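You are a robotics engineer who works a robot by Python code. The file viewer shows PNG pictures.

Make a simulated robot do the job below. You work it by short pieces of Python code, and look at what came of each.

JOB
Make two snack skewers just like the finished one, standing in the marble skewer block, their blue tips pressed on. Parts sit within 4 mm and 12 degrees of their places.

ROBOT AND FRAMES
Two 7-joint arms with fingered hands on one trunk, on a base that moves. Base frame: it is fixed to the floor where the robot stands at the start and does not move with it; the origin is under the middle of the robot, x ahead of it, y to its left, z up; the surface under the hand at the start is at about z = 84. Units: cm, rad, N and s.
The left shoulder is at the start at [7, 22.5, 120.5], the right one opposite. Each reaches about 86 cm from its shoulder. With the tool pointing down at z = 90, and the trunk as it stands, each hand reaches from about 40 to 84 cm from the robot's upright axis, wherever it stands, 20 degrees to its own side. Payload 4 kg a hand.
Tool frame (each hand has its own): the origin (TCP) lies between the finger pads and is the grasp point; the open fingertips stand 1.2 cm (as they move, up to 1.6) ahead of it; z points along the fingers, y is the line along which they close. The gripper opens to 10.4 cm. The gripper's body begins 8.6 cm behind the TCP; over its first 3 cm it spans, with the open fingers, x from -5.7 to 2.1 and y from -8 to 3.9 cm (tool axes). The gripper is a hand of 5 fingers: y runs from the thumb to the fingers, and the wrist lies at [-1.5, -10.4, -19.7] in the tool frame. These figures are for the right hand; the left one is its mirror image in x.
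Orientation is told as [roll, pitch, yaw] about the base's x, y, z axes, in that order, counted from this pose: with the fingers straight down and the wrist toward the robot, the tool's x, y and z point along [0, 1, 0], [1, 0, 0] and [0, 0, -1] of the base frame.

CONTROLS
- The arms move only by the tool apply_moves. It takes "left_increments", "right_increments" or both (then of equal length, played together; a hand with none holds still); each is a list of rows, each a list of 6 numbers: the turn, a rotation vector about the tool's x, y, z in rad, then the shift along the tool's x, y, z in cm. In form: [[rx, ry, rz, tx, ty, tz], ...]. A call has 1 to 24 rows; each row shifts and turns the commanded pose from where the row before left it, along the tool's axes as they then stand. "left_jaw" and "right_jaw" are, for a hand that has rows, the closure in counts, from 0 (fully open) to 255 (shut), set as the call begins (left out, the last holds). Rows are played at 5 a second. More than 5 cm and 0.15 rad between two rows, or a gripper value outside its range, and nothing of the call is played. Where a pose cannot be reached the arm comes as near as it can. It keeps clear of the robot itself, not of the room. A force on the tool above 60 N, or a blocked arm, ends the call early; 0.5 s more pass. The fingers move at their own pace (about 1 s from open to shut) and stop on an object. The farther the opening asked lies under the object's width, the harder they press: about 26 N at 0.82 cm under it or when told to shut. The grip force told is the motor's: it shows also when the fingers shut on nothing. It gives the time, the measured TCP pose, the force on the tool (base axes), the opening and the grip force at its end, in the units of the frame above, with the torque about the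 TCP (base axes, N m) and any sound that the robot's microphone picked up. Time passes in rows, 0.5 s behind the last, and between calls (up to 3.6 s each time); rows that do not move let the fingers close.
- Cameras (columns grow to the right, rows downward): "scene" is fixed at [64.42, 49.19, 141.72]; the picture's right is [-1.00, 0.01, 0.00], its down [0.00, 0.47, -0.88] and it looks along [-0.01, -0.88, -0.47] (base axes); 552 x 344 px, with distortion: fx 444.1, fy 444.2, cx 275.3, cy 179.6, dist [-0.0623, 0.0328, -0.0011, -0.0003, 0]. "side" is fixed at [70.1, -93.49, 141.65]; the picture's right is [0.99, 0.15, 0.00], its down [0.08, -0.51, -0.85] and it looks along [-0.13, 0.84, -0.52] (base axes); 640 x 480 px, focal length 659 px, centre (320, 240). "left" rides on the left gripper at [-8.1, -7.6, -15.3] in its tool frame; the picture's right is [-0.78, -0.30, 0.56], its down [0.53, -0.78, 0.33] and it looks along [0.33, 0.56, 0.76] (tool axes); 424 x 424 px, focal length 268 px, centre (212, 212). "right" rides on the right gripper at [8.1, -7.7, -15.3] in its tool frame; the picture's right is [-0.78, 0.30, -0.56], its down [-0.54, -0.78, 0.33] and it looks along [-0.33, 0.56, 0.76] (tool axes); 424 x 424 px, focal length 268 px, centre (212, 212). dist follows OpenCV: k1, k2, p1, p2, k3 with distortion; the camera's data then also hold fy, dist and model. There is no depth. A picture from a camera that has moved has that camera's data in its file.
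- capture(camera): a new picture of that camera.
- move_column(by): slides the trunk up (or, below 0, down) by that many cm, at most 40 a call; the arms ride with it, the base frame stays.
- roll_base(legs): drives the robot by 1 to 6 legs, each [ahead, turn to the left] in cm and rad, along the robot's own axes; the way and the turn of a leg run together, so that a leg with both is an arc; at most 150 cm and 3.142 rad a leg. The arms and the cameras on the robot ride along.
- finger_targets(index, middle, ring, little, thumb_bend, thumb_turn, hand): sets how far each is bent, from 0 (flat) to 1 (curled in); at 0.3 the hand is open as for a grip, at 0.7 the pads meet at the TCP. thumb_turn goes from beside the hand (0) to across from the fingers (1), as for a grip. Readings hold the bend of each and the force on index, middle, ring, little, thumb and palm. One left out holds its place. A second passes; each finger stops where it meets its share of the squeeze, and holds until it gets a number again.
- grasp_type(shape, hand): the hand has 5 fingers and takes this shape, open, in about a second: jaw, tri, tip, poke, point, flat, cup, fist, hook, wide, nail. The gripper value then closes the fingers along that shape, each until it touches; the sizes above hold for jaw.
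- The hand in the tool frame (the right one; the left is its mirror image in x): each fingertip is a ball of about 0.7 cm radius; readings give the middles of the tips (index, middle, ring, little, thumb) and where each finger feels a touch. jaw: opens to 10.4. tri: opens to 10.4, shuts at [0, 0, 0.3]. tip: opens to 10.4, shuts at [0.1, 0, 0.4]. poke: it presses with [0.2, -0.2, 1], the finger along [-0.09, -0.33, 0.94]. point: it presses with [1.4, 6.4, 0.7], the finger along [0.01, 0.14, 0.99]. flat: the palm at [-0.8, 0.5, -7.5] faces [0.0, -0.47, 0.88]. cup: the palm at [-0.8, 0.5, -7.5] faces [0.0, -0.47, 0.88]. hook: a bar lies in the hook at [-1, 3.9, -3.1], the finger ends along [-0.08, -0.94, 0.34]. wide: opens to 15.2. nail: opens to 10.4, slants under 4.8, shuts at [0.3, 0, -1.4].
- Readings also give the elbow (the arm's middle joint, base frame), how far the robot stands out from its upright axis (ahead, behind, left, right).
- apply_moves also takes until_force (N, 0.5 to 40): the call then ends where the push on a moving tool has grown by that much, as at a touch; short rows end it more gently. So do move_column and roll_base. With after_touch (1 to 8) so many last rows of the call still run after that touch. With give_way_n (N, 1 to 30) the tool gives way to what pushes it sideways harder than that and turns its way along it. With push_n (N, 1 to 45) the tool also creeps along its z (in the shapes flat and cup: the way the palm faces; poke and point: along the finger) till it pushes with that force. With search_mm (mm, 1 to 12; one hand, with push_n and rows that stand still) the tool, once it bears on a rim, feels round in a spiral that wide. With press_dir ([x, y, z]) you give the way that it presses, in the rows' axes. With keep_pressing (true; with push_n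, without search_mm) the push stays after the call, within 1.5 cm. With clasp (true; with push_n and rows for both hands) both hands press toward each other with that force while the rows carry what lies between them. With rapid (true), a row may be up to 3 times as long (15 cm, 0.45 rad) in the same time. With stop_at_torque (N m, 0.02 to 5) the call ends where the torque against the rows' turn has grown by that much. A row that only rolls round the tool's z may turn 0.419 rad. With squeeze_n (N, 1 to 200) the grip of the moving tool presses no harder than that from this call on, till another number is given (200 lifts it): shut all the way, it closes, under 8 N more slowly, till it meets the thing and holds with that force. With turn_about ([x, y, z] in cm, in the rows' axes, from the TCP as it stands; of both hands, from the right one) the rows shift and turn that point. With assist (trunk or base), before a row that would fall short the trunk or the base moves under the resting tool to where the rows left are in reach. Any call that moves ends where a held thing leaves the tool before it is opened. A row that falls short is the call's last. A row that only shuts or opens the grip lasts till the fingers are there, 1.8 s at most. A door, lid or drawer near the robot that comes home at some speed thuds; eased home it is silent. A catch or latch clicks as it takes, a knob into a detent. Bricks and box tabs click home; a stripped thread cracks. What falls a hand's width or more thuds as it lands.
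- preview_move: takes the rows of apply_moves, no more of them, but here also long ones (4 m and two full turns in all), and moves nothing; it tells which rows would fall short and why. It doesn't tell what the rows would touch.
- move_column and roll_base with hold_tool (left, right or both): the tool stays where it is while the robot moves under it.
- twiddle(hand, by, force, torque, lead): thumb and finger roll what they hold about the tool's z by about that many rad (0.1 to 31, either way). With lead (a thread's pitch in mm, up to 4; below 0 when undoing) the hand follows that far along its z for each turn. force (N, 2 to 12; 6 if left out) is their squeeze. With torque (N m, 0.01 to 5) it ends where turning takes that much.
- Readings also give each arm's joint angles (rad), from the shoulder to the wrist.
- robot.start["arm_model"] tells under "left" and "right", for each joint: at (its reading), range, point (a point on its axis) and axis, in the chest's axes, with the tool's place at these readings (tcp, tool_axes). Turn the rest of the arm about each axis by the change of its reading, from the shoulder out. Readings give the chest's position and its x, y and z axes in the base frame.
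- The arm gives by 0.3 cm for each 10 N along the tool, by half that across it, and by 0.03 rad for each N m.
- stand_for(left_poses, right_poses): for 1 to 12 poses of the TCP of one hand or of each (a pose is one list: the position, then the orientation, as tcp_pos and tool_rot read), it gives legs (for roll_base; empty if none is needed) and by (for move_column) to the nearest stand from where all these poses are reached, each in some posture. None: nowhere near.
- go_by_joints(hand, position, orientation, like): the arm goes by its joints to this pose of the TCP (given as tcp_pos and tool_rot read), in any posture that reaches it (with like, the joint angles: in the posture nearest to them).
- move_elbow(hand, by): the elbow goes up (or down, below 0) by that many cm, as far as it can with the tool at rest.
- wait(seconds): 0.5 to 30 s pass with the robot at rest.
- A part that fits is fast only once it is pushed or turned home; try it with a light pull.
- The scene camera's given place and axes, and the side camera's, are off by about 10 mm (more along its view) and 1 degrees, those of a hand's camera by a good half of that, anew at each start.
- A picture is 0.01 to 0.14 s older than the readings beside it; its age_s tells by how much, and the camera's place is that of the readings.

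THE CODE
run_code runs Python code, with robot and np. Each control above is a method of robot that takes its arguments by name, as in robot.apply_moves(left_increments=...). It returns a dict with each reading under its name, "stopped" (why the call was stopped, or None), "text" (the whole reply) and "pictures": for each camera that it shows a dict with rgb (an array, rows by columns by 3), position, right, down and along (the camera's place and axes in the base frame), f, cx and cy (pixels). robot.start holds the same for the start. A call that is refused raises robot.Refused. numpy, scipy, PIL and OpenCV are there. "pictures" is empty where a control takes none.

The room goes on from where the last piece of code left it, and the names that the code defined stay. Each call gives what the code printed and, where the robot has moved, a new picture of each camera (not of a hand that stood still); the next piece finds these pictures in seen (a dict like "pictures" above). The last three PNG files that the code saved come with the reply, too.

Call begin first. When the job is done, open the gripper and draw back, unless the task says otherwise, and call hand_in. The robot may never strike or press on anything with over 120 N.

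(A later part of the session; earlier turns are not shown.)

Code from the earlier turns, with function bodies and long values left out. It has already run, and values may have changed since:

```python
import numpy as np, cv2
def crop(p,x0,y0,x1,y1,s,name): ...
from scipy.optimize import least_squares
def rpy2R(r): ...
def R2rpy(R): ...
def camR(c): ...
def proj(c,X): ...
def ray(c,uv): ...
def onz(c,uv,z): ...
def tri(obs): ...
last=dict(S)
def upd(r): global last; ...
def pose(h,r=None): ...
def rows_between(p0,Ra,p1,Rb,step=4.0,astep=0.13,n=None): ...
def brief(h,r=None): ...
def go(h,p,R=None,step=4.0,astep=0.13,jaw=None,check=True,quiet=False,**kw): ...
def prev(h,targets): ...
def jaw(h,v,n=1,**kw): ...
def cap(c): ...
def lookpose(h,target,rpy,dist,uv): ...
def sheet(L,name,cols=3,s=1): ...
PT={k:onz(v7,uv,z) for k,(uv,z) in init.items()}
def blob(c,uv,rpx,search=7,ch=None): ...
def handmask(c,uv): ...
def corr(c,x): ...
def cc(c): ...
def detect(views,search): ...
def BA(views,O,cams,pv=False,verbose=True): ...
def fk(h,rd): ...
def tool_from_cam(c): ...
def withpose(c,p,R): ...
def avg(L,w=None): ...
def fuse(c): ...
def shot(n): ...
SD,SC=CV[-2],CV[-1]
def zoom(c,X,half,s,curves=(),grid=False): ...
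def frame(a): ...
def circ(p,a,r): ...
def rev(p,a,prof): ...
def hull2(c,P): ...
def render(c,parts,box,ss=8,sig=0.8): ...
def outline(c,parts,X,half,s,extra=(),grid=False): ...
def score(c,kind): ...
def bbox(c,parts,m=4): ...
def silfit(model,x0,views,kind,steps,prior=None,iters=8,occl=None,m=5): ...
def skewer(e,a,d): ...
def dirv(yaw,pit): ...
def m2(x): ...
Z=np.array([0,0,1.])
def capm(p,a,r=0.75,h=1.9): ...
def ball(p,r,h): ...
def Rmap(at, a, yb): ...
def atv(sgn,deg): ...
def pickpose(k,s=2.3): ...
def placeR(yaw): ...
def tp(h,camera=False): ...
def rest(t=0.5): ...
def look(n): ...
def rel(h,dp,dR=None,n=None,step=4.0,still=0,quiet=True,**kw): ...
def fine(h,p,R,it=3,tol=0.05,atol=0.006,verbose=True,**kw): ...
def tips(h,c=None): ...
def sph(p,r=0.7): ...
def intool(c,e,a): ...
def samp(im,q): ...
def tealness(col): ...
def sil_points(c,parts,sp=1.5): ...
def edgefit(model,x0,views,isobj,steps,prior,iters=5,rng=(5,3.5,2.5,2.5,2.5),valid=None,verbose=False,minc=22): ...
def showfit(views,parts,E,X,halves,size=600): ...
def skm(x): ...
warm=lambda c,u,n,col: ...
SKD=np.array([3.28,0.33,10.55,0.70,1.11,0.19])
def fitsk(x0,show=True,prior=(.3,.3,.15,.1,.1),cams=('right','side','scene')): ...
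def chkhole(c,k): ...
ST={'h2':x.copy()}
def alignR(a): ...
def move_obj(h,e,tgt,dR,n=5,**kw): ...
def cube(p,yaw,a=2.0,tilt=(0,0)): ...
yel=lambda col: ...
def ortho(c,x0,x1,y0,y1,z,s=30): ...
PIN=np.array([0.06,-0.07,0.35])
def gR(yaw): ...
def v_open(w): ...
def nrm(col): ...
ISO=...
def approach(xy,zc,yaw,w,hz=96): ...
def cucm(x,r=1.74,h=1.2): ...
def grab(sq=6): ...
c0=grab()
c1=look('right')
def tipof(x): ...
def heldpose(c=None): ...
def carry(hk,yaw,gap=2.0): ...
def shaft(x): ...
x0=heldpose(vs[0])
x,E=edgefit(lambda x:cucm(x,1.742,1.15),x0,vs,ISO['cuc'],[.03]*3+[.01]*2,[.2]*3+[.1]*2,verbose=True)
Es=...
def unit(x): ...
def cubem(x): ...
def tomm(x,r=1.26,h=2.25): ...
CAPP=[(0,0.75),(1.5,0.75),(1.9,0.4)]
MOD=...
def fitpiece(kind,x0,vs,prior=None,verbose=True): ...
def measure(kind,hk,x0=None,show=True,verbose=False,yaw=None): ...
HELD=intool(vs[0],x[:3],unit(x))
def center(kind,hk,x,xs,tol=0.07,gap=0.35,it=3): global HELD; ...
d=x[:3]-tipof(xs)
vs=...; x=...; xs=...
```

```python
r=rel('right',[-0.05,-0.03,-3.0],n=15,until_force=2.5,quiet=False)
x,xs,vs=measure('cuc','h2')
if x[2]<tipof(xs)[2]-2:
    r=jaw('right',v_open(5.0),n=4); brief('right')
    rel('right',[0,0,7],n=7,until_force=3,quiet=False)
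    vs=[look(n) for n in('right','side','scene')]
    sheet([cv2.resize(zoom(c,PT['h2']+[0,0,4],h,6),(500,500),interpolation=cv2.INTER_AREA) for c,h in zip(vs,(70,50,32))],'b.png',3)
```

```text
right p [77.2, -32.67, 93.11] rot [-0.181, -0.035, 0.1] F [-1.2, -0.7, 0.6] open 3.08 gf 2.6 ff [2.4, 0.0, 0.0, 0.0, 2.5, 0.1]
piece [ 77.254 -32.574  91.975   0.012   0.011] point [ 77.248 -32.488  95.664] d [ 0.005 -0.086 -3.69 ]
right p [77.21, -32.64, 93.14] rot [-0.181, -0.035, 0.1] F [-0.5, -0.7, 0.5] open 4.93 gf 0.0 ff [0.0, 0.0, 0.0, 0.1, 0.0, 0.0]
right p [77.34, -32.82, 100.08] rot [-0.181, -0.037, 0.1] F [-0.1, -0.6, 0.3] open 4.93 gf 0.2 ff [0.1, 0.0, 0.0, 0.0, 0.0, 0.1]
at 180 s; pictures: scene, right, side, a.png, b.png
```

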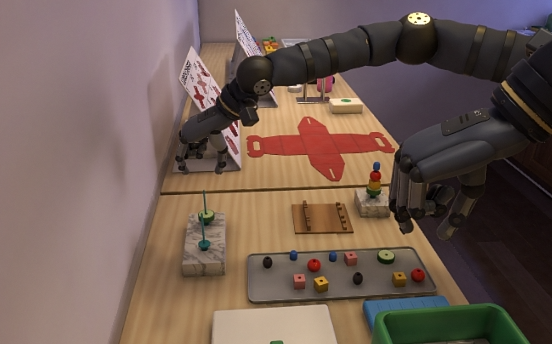

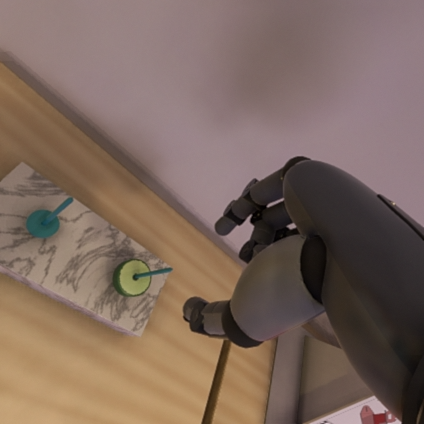

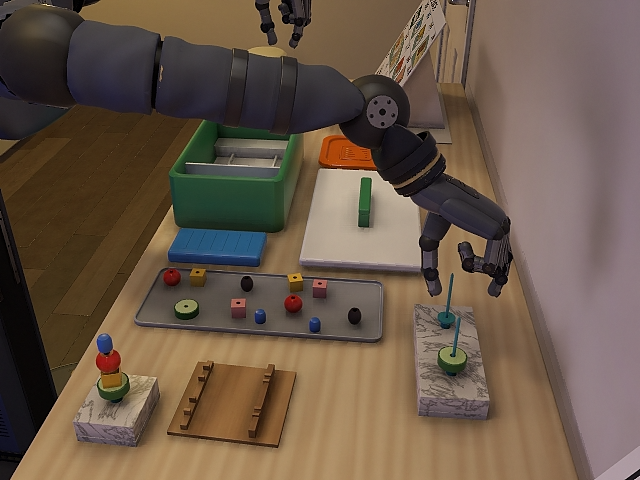

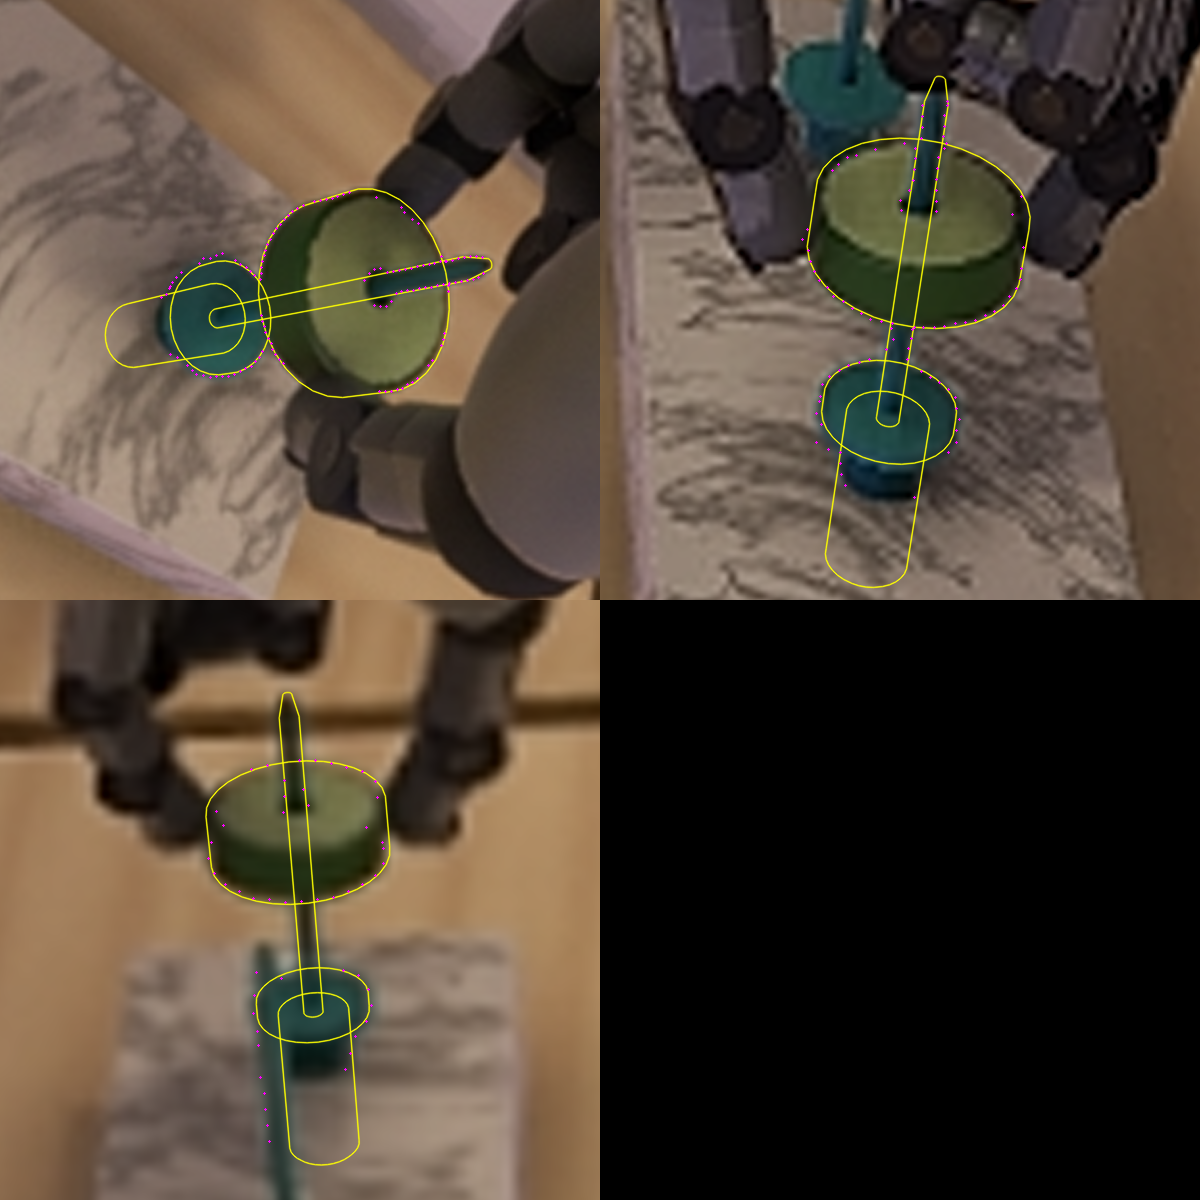

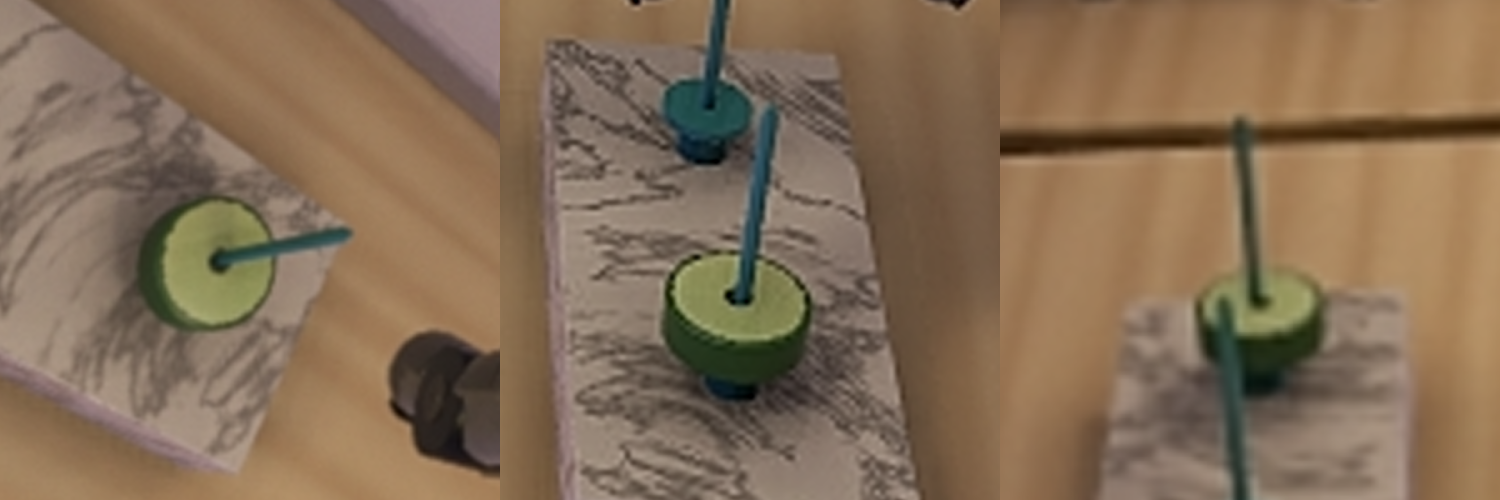

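```python
go('right',[60,-26,101],step=3.5,quiet=True)
c,c2=approach(PT['cucN'],85.33,0.2,4.4,hz=99)
x,E=edgefit(lambda x:cucm(list(x[:3])+[0,0],1.742,1.15),list(PT['cucN']-1.15*Z),[c,c2,SD,SC],ISO['cuc'],[.03]*3,[.2]*3,verbose=True); print(x)
rel('right',[0,0,-0.15],n=3,until_force=1.5,quiet=False)
c0=grab(5); HELD=intool(c0,x,Z); print(tips('right',c0)[[0,4]])
rel('right',[0,0,2.4],n=6,still=1,quiet=False)
c1=look('right')
sheet([zoom(c0,[212,262],50,5),zoom(c1,[212,262],50,5),zoom(look('side'),PT['cucN']+2*Z,50,5)],'a.png',3)
```

```text
right hand would fall short: row 1 (row 1: joint 4 at its end (1 is at the shoulder); short by 0.7 cm and 0.0 rad; another posture of the arm reaches the last pose; with assist the robot looks for a place from which the rows are in reach)
Traceback (most recent call last):
  File "code39", line 3, in <module>
    c,c2=approach(PT['cucN'],85.33,0.2,4.4,hz=99)
         ~~~~~~~~^^^^^^^^^^^^^^^^^^^^^^^^^^^^^^^^
  File "code33", line 13, in approach
    assert 'every row' in t
           ^^^^^^^^^^^^^^^^
AssertionError
at 182 s; pictures: scene, right, side
```

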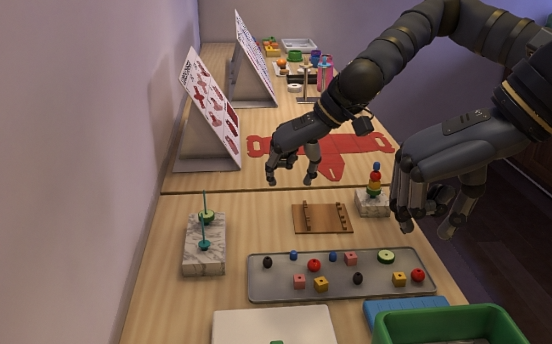

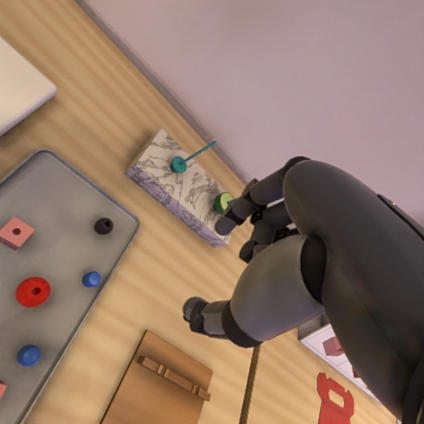

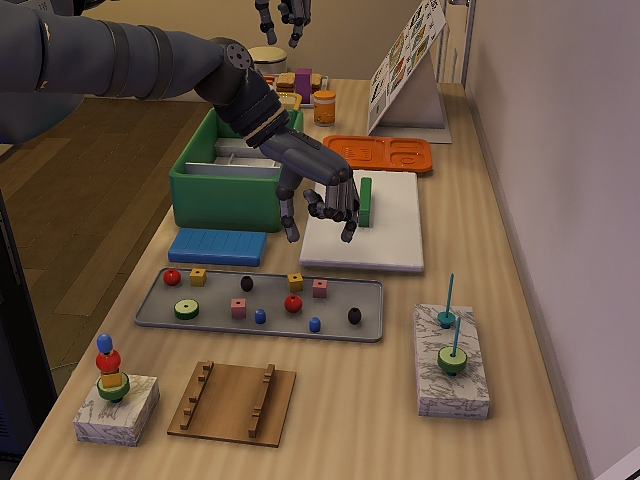

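```python
for k,yaws in(('cucN',(0.2,0.5,0.8,-0.5)),('chN',(1.636,-1.505)),('tomN',(0.8,1.3,-0.8,-1.3))):
    for yaw in yaws:
        R=gR(yaw); p=np.array([PT[k][0],PT[k][1],85.5])-R@PIN
        print(k,yaw,prev('right',[([p[0],p[1],92],R),(p,R),([p[0],p[1],92],R),([60,-24,99],gR(0.3))]).split('\n')[0][:200])
```

```text
cucN 0.2 every row is in reach
cucN 0.5 every row is in reach
cucN 0.8 every row is in reach
cucN -0.5 every row is in reach
chN 1.636 every row is in reach
chN -1.505 every row is in reach
tomN 0.8 right hand would fall short: row 1, 3 (row 1: joint 4 at its end (1 is at the shoulder); short by 2.4 cm and 0.052 rad; another posture of the arm reaches the last pose; with assist the robot looks fo
tomN 1.3 every row is in reach
tomN -0.8 every row is in reach
tomN -1.3 every row is in reach
at 182 s; pictures: scene, side
```

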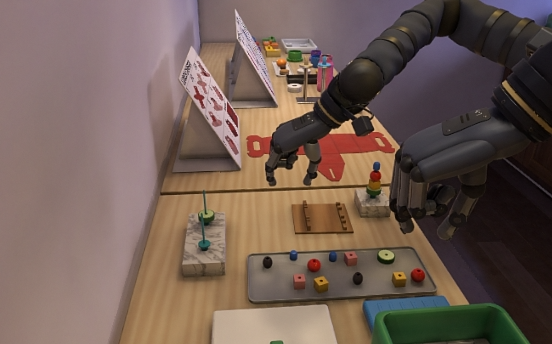

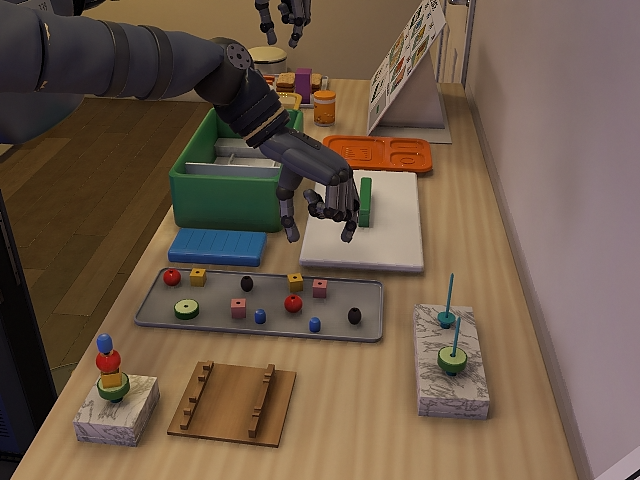

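```python
c,c2=approach(PT['cucN'],85.33,0.2,4.4,hz=92)
x,E=edgefit(lambda x:cucm(list(x[:3])+[0,0],1.742,1.15),list(PT['cucN']-1.15*Z),[c,c2,SD,SC],ISO['cuc'],[.03]*3,[.2]*3,verbose=True); print(x)
rel('right',[0,0,-0.15],n=3,until_force=1.5,quiet=False)
c0=grab(5); HELD=intool(c0,x,Z); print(tips('right',c0)[[0,4]])
rel('right',[0,0,2.4],n=6,still=1,quiet=False)
c1=look('right')
sheet([zoom(c0,[212,262],50,5),zoom(c1,[212,262],50,5),zoom(look('side'),PT['cucN']+2*Z,50,5)],'a.png',3)
```

```text
every row is in reach
fine err [ 0.111 -0.026 -0.026] 0.0049 it 2
right p [40.33, -23.3, 85.63] rot [-0.168, -0.001, 0.199] F [-0.1, 0.1, -0.4] open 4.34 gf 0.0 ff [0.0, 0.1, 0.0, 0.1, 0.0, 0.1]
fine err [ 0.04  -0.011 -0.039] 0.0033 it 0
tips [[ 43.134 -22.787  85.355]
 [ 37.367 -23.933  85.361]] mid [-0.048 -0.048  0.028]
edges [58, 59, 34, 32] med [0.43, 0.19, 0.18, 0.2] sd [0.01  0.01  0.017]
[ 40.286 -23.325  84.464]
right p [40.39, -23.31, 85.78] rot [-0.168, -0.002, 0.199] F [0.5, 0.3, 0.9] open 4.34 gf 0.1 ff [0.2, 0.0, 0.0, 0.1, 0.5, 0.0]
right p [40.32, -23.23, 85.62] rot [-0.166, -0.001, 0.2] F [0.6, 0.8, 3.4] open 2.85 gf 5.3 ff [7.1, 0.1, 0.1, 0.0, 4.4, 0.0]
touch [[0.18, 1.86, 0.65], None, None, None, [0.0, -1.65, 0.34]] tips [[0.02, 2.15, 0.38], [0.03, -2.34, 0.3]]
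[[ 42.461 -22.853  85.299]
 [ 38.055 -23.715  85.375]]
right p [40.33, -23.29, 88.07] rot [-0.166, 0.003, 0.2] F [0.4, 0.1, -0.2] open 2.97 gf 2.7 ff [3.3, 0.0, 0.1, 0.0, 3.2, 0.0]
at 193 s; pictures: scene, right, side, a.png
```

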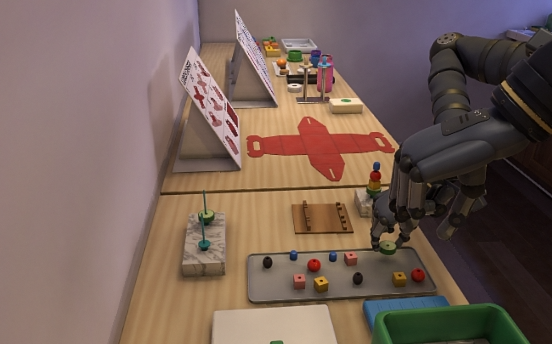

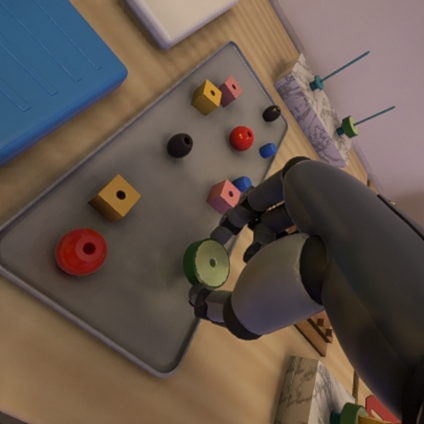

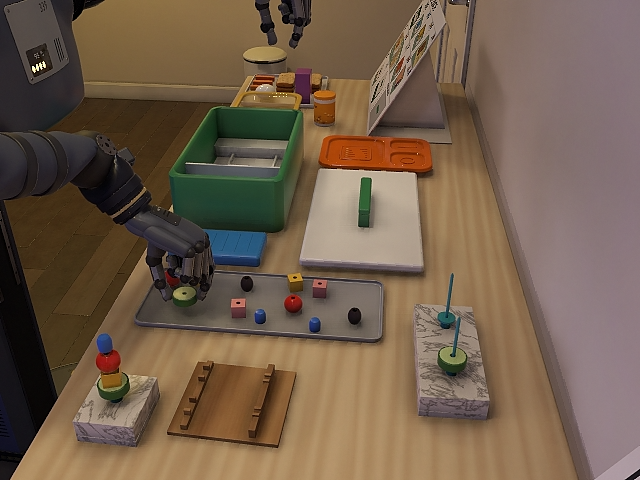

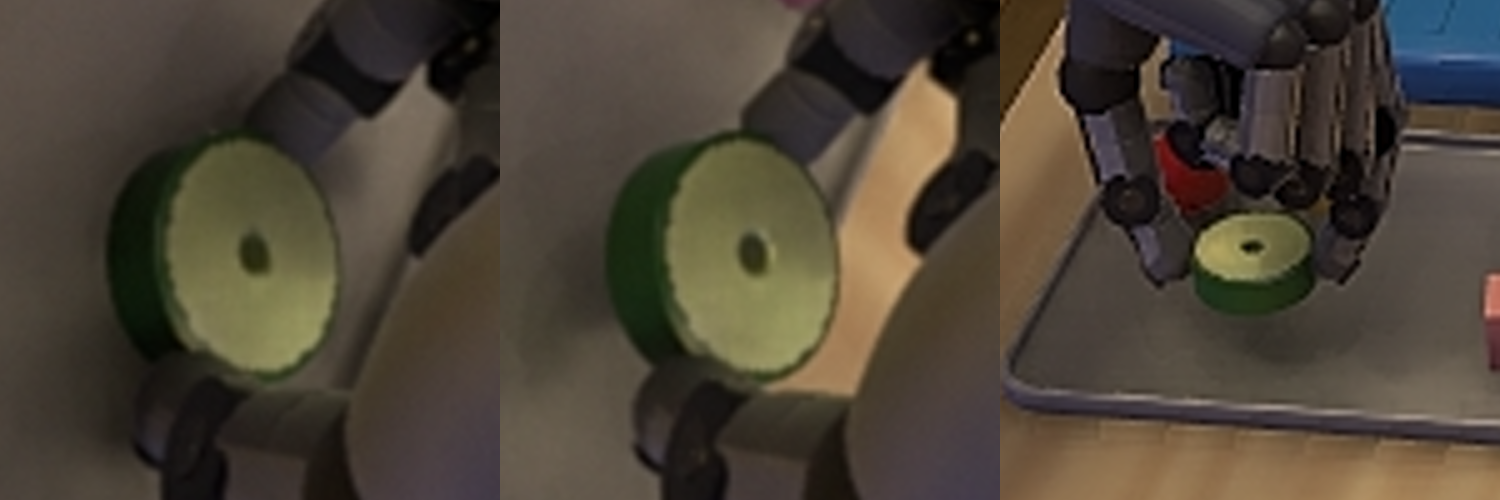

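```python
def carry(hk,yaw,gap=2.0):
    R=gR(yaw); R=alignR(R@HELD[1])@R; p=tipof(ST[hk])+[0,0,gap]-R@HELD[0]
    p0,_=tp('right'); hz=p[2]+1.0
    go('right',[p0[0],p0[1],92],step=2,quiet=True)
    go('right',[66,p[1],hz],R,step=2,astep=0.08,quiet=True)
    go('right',[p[0],p[1],hz],R,step=2,astep=0.08,quiet=True)
    go('right',p,R,step=1); rest()
def lineup(kind,hk):
    global HELD
    x,xs,vs=measure(kind,hk,verbose=True); HELD=intool(vs[0],x[:3],unit(x))
    assert abs(x[2]-tipof(xs)[2]-2)<0.8
    move_obj('right',x[:3],tipof(xs)+[0,0,0.5],alignR(unit(x)*[0.7,0.7,1]),quiet=False)
    x,xs,vs=measure(kind,hk); HELD=intool(vs[0],x[:3],unit(x))
    return center(kind,hk,x,xs)
carry('h1',0.1)
x,xs=lineup('cuc','h1'); brief('right')
```

```text
right p [76.69, -23.61, 98.86] rot [-0.166, 0.004, 0.097] F [0.0, -0.9, 0.0] open 2.9 gf 3.2 ff [3.4, 0.0, 0.0, 0.1, 3.4, 0.0]
edges [65, 44, 27] med [0.17, 0.53, 0.22] sd [0.015 0.016 0.017 0.012 0.011]
hole res ['right', 'side', 'scene'] [ 0.148 -0.083  0.696 -0.035 -0.142  0.036]
edges [80, 72, 45] med [0.3, 0.14, 0.22] sd [0.021 0.025 0.016 0.003 0.004]
piece [ 76.549 -23.514  97.764   0.115  -0.055] point [ 76.593 -23.507  95.669] d [-0.044 -0.006  2.095]
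right p [76.58, -23.49, 97.15] rot [-0.207, -0.071, 0.104] F [-1.3, 0.3, -0.1] open 2.64 gf 2.7 ff [3.3, 0.0, 0.0, 0.0, 3.3, 0.0]
piece [ 76.483 -23.509  96.03    0.015  -0.04 ] point [ 76.584 -23.6    95.663] d [-0.101  0.09   0.367]
piece [ 76.581 -23.679  96.134   0.03   -0.02 ] point [ 76.575 -23.634  95.68 ] d [ 0.006 -0.046  0.454]
right p [76.65, -23.74, 97.34] rot [-0.207, -0.071, 0.104] F [-0.2, -0.2, -0.7] open 2.64 gf 3.0 ff [3.3, 0.0, 0.1, 0.1, 3.4, 0.0]
at 202 s; pictures: scene, right, side, a.png
```

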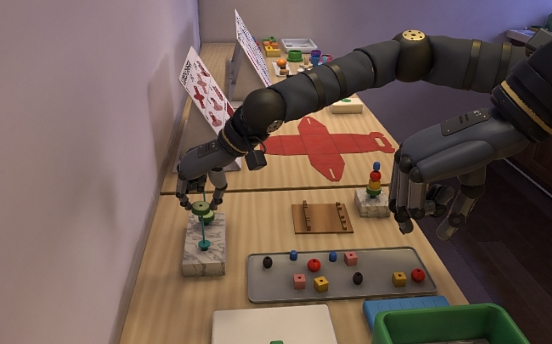

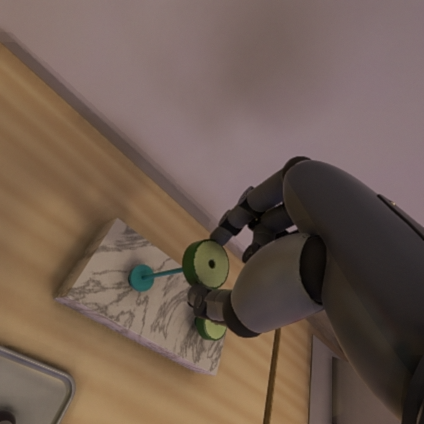

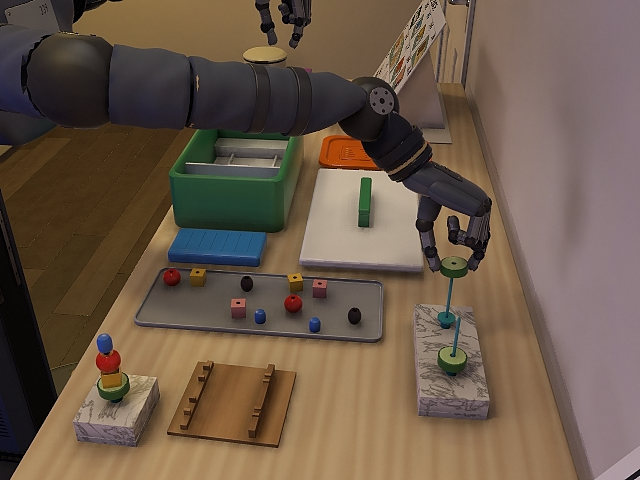

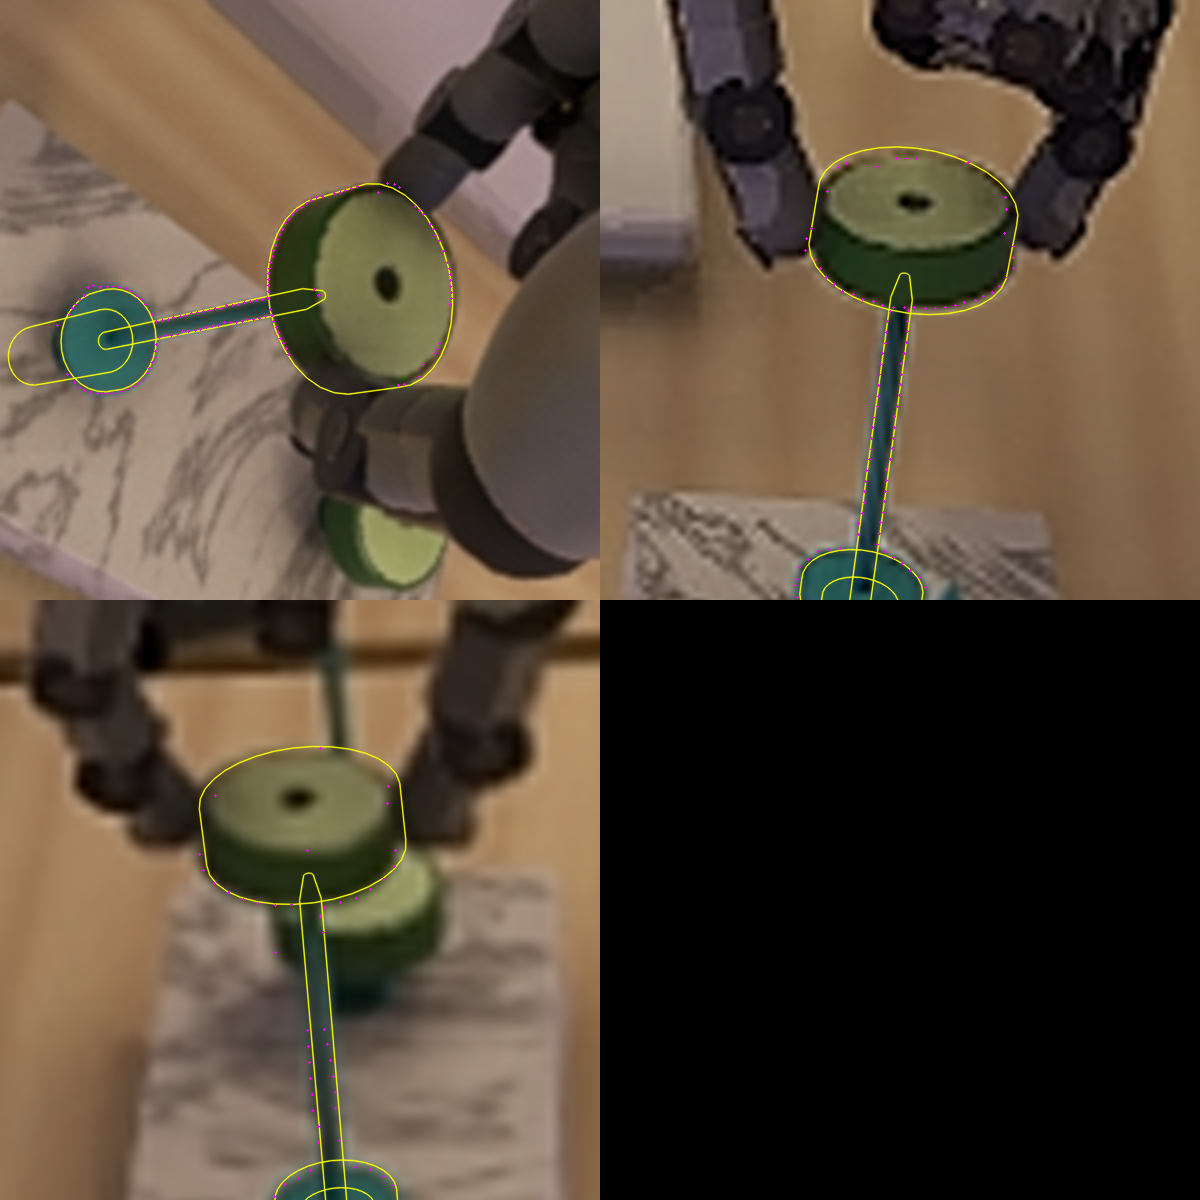

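```python
def thread(kind,hk,x,xs,depth,wopen):
    d=x[:3]-tipof(xs)
    r=rel('right',[0,0,-d[2]-0.8],n=9,until_force=2,quiet=False)
    x,xs,vs=measure(kind,hk); d=x[:3]-tipof(xs)
    if r['stopped'] or d[2]>-0.5 or np.hypot(d[0],d[1])>0.22: print('not in'); return x,xs,False
    base=ST[hk][:2]
    r=rel('right',[0,0,-depth-d[2]],n=15,until_force=2.5,quiet=False)
    x,xs,vs=measure(kind,hk)
    if x[2]>tipof(xs)[2]-2: print('stuck'); return x,xs,False
    r=jaw('right',v_open(wopen),n=4); brief('right')
    rel('right',[0,0,100-tp('right')[0][2]],n=7,until_force=3,quiet=False)
    vs=[look(n) for n in('right','side','scene')]
    sheet([cv2.resize(zoom(c,PT[hk]+[0,0,4],h,6),(500,500),interpolation=cv2.INTER_AREA) for c,h in zip(vs,(70,50,32))],'b.png',3)
    return x,xs,True
print(last['right_fingertips'],last['right_touch'])
x,xs,ok=thread('cuc','h1',x,xs,3.6,5.0)
```

```text
[[0.0, 2.18, 0.41], [-0.83, -0.48, -5.36], [-2.59, -0.57, -6.1], [-3.6, -0.74, -6.68], [0.07, -2.4, 0.36]] [[0.02, 1.55, 0.39], None, None, None, [-0.04, -1.73, 0.32]]
right p [76.74, -23.59, 96.05] rot [-0.207, -0.071, 0.104] F [0.3, 0.4, -0.4] open 2.64 gf 3.1 ff [3.5, 0.0, 0.0, 0.1, 3.5, 0.1]
piece [ 76.654 -23.664  94.887   0.041  -0.013] point [ 76.716 -23.635  95.668] d [-0.063 -0.029 -0.781]
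right p [76.7, -23.62, 93.38] rot [-0.207, -0.071, 0.104] F [-0.3, -0.1, -1.0] open 2.69 gf 2.7 ff [3.3, 0.0, 0.0, 0.1, 3.3, 0.0]
piece [ 76.649 -23.658  92.128   0.035   0.013] point [ 76.726 -23.671  95.667] d [-0.077  0.013 -3.539]
right p [76.72, -23.61, 93.36] rot [-0.207, -0.071, 0.104] F [0.0, 0.6, 0.3] open 5.0 gf 0.1 ff [0.0, 0.1, 0.1, 0.0, 0.0, 0.0]
right p [76.57, -23.61, 100.13] rot [-0.21, -0.079, 0.104] F [-0.1, 0.2, -0.8] open 5.0 gf 0.1 ff [0.0, 0.1, 0.0, 0.0, 0.1, 0.0]
at 213 s; pictures: scene, right, side, a.png, b.png
```

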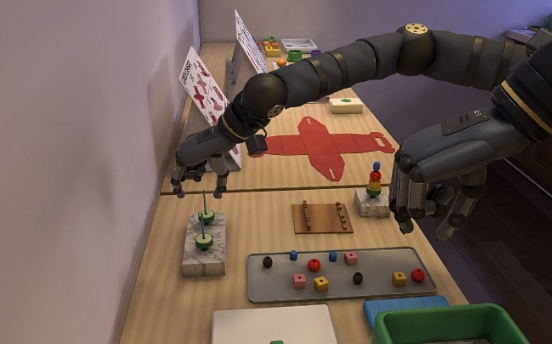

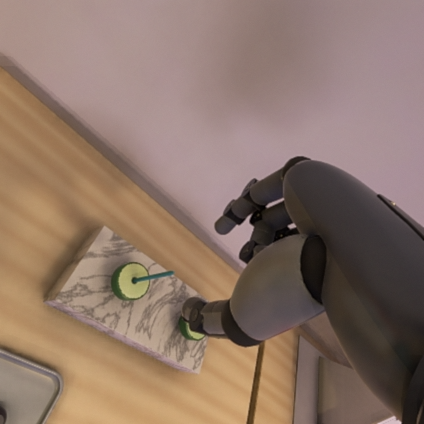

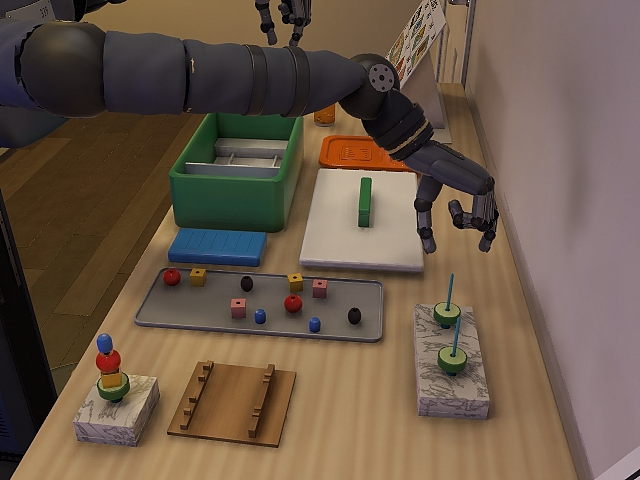

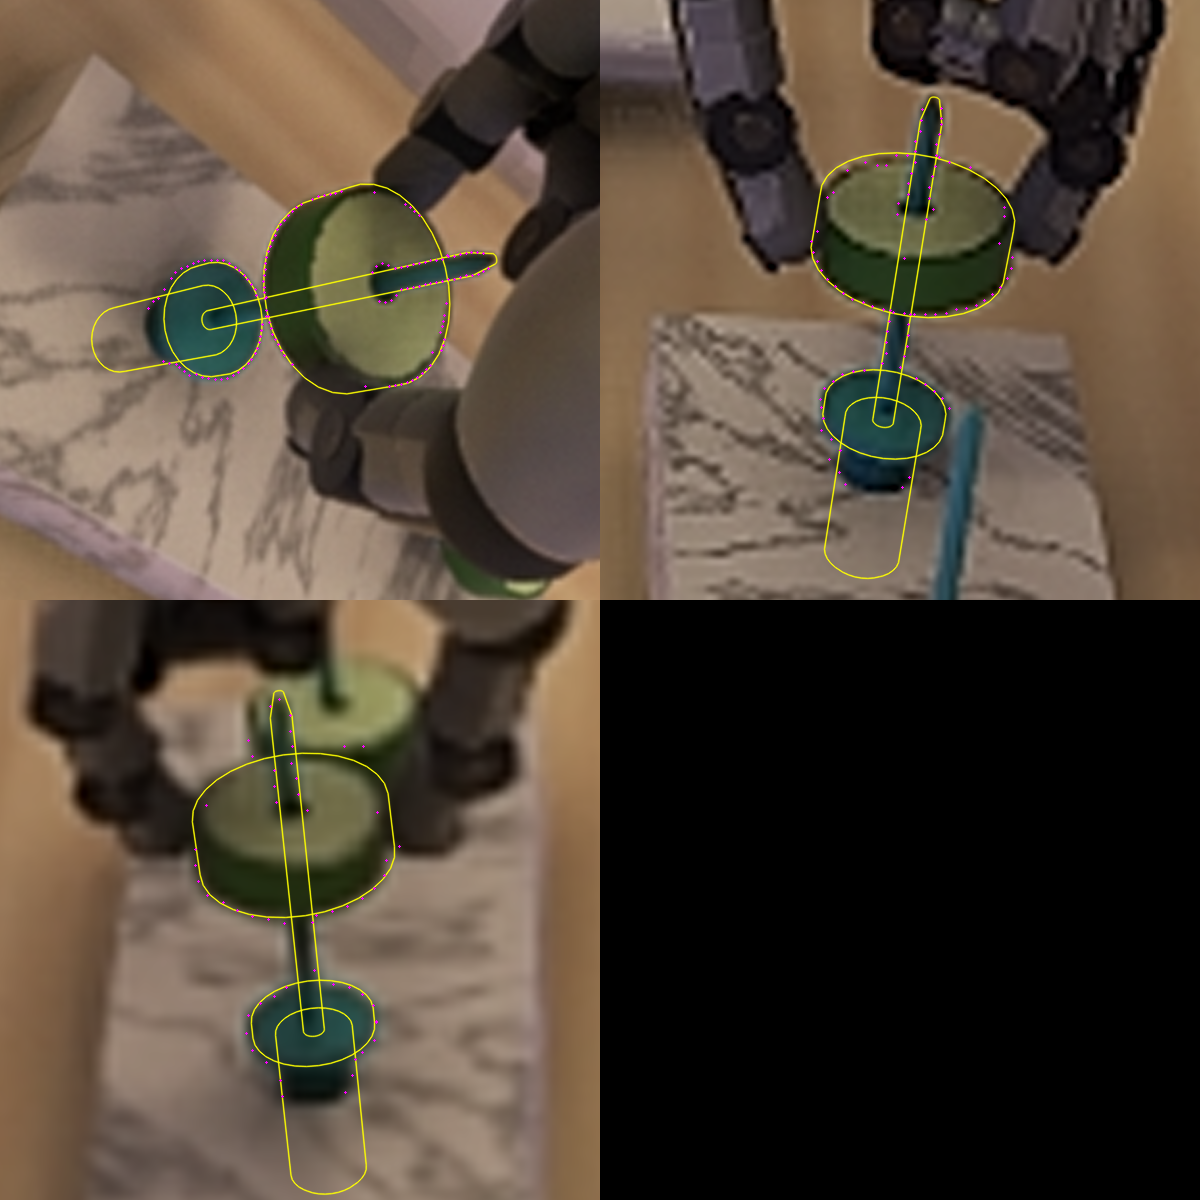

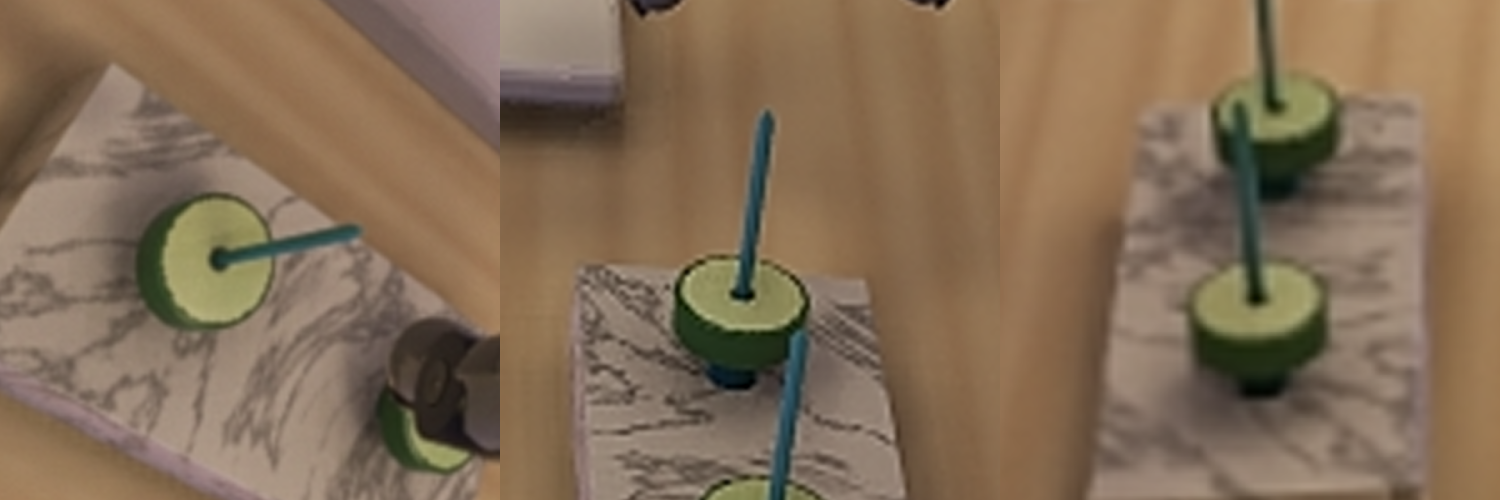

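```python
ISO['ch']=lambda c:(c[...,0]-c[...,2])/nrm(c)-0.26
TOP={'h1':4.8,'h2':4.8}
def shaftm(hk):
    return lambda x:[rev(x[:3],unit(x),[(TOP[hk],SKD[5]),(SKD[2]-0.5,SKD[5]),(SKD[2],SKD[5]*0.45)])]
def fitshaft(hk,vs,verbose=False):
    return edgefit(shaftm(hk),ST[hk],vs,lambda col:tealness(col)-0.02,[.03]*3+[.005]*2,(.04,.04,.015,.02,.02),valid=warm,verbose=verbose)
def measure(kind,hk,x0=None,show=True,verbose=False):
    vs=[look(n) for n in('right','side','scene')]
    if x0 is None:
        x0=heldpose(vs[0])
        if kind=='ch': x0=np.r_[x0,R2rpy(vs[0]['tR'])[2]+HYAW]
    x,E=fitpiece(kind,x0,vs,verbose=verbose)
    xs,Es=fitshaft(hk,vs,verbose)
    print('piece',x,'point',tipof(xs),'d',x[:3]-tipof(xs))
    if show: sheet(showfit(vs,MOD[kind][0](x)+shaftm(hk)(xs),E+Es,x[:3]-0.5*Z,[70,38,26],500),'a.png',3)
    return x,xs,vs
def free_fit():
    vs=[look(n) for n in('right','side','scene')]
    for hk in('h1','h2'):
        xs,Es=fitshaft(hk,vs,True); print(hk,xs,tipof(xs)); ST[hk]=np.r_[ST[hk][:3],(tipof(xs)[:2]-ST[hk][:2])/SKD[2]]
free_fit()
go('right',[66,-20,100],step=3.5,quiet=True)
c,c2=approach(PT['chF'],85.5,0.42,2.9,hz=93)
x,E=fitpiece('ch',np.r_[PT['chF']-2*Z,0,0,0.42],[c,c2,SD,SC],prior=[.1]*3+[.003]*2); print(x)
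sheet(showfit([c,c2,look('side')],cubem(x),[e for e in E if e[0]<2],x[:3]+Z,[60,60,40],500),'a.png',3)
```

```text
edges [60, 52, 25] med [0.26, 0.13, 0.31] sd [0.027 0.033 0.014 0.004 0.004]
h1 [ 76.587 -23.64   85.11   -0.      0.   ] [ 76.583 -23.636  95.66 ]
edges [0, 45, 6] med [0.0, 0.12, 0.2] sd [0.032 0.039 0.015 0.004 0.014]
h2 [ 77.236 -32.551  85.111   0.      0.001] [ 77.241 -32.536  95.661]
every row is in reach
fine err [ 0.022  0.049 -0.038] 0.0046 it 1
right p [54.42, -14.89, 85.9] rot [-0.166, 0.0, 0.419] F [0.2, -0.4, -0.2] open 3.1 gf 0.1 ff [0.1, 0.0, 0.0, 0.0, 0.0, 0.1]
fine err [ 0.115 -0.063  0.059] 0.0051 it 2
tips [[ 56.341 -14.02   85.404]
 [ 52.246 -15.666  85.455]] mid [-0.174 -0.017 -0.07 ]
edges [42, 43, 33, 33] med [0.31, 0.25, 0.13, 0.14] sd [0.014 0.011 0.016 0.003 0.003 0.011]
hole res ['right', 'right', 'side', 'scene'] [ 0.188  0.456 -0.1   -0.416  0.188 -0.043 -0.197 -0.117]
[ 54.48  -14.827  84.409  -0.      0.      0.386]
at 222 s; pictures: scene, right, side, a.png
```

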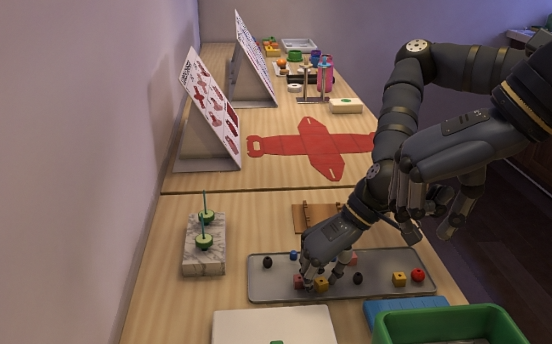

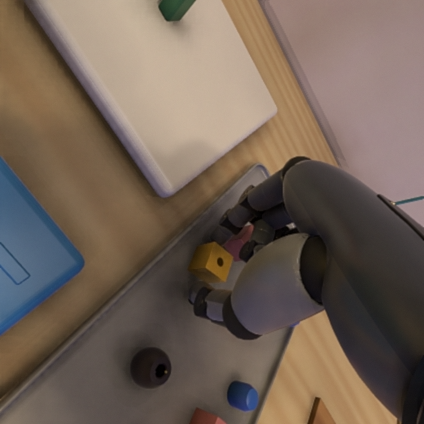

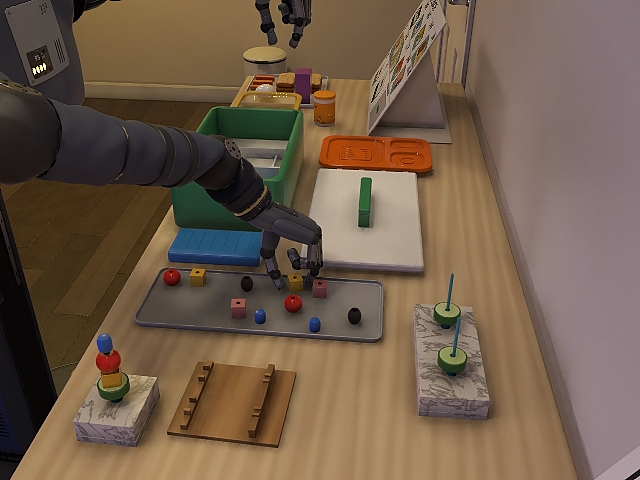

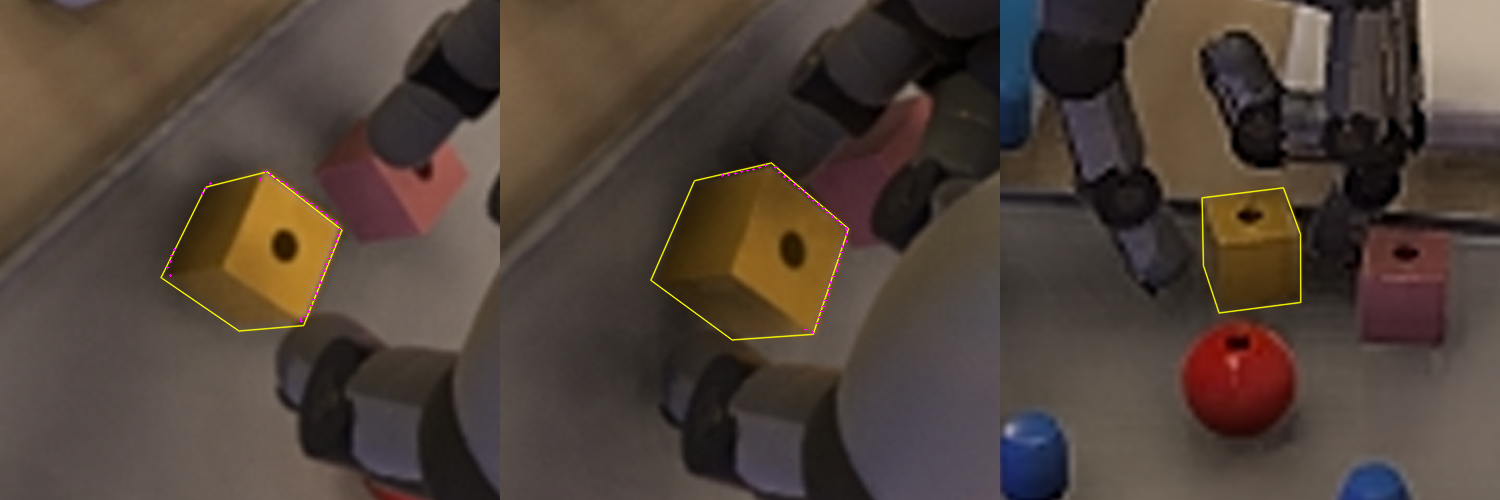

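```python
c0=grab(5); HELD=intool(c0,x[:3],Z); HYAW=x[5]-R2rpy(c0['tR'])[2]
rel('right',[0,0,2.8],n=7,still=1,quiet=False)
assert last['right_finger forces'][0]>1.5 and last['right_opening']>1.2
carry('h2',0.42-HYAW)
x,xs=lineup('ch','h2'); brief('right')
```

```text
right p [54.52, -14.75, 85.89] rot [-0.172, 0.003, 0.418] F [-0.3, -1.0, 0.1] open 1.91 gf 4.9 ff [4.2, 0.0, 0.1, 0.0, 4.3, 0.0]
touch [[0.14, 0.86, 0.35], None, None, None, [0.04, -1.09, 0.21]] tips [[0.11, 1.41, 0.37], [-0.05, -1.68, 0.26]]
right p [54.5, -14.62, 88.58] rot [-0.174, 0.003, 0.418] F [0.6, -0.4, 0.9] open 1.91 gf 5.3 ff [4.1, 0.1, 0.0, 0.0, 4.3, 0.1]
right p [77.24, -32.26, 99.14] rot [-0.172, 0.0, 0.45] F [-0.1, 0.0, 0.2] open 1.6 gf 5.0 ff [3.9, 0.1, 0.1, 0.0, 3.9, 0.1]
edges [60, 43, 25] med [0.29, 0.24, 0.29] sd [0.022 0.017 0.013 0.017 0.017 0.015]
hole res ['right', 'side', 'scene'] [-0.278 -0.073  0.148 -0.133  0.204 -0.613]
edges [54, 43, 6] med [0.18, 0.15, 0.23] sd [0.03  0.03  0.015 0.004 0.004]
piece [ 77.175 -32.517  97.845  -0.004   0.045   0.414] point [ 77.238 -32.588  95.661] d [-0.063  0.071  2.185]
right p [77.23, -32.48, 97.27] rot [-0.143, -0.009, 0.45] F [1.5, -0.5, 0.5] open 1.71 gf 5.7 ff [4.4, 0.0, 0.0, 0.0, 4.4, 0.0]
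piece [ 77.262 -32.512  96.021   0.005   0.023   0.408] point [ 77.228 -32.603  95.66 ] d [0.034 0.091 0.361]
piece [ 77.208 -32.572  96.124   0.015  -0.003   0.406] point [ 77.24  -32.528  95.66 ] d [-0.032 -0.044  0.464]
right p [77.17, -32.43, 97.5] rot [-0.144, -0.008, 0.452] F [0.7, -0.4, 0.6] open 1.71 gf 5.1 ff [4.5, 0.0, 0.0, 0.1, 4.4, 0.1]
at 235 s; pictures: scene, right, side, a.png
```

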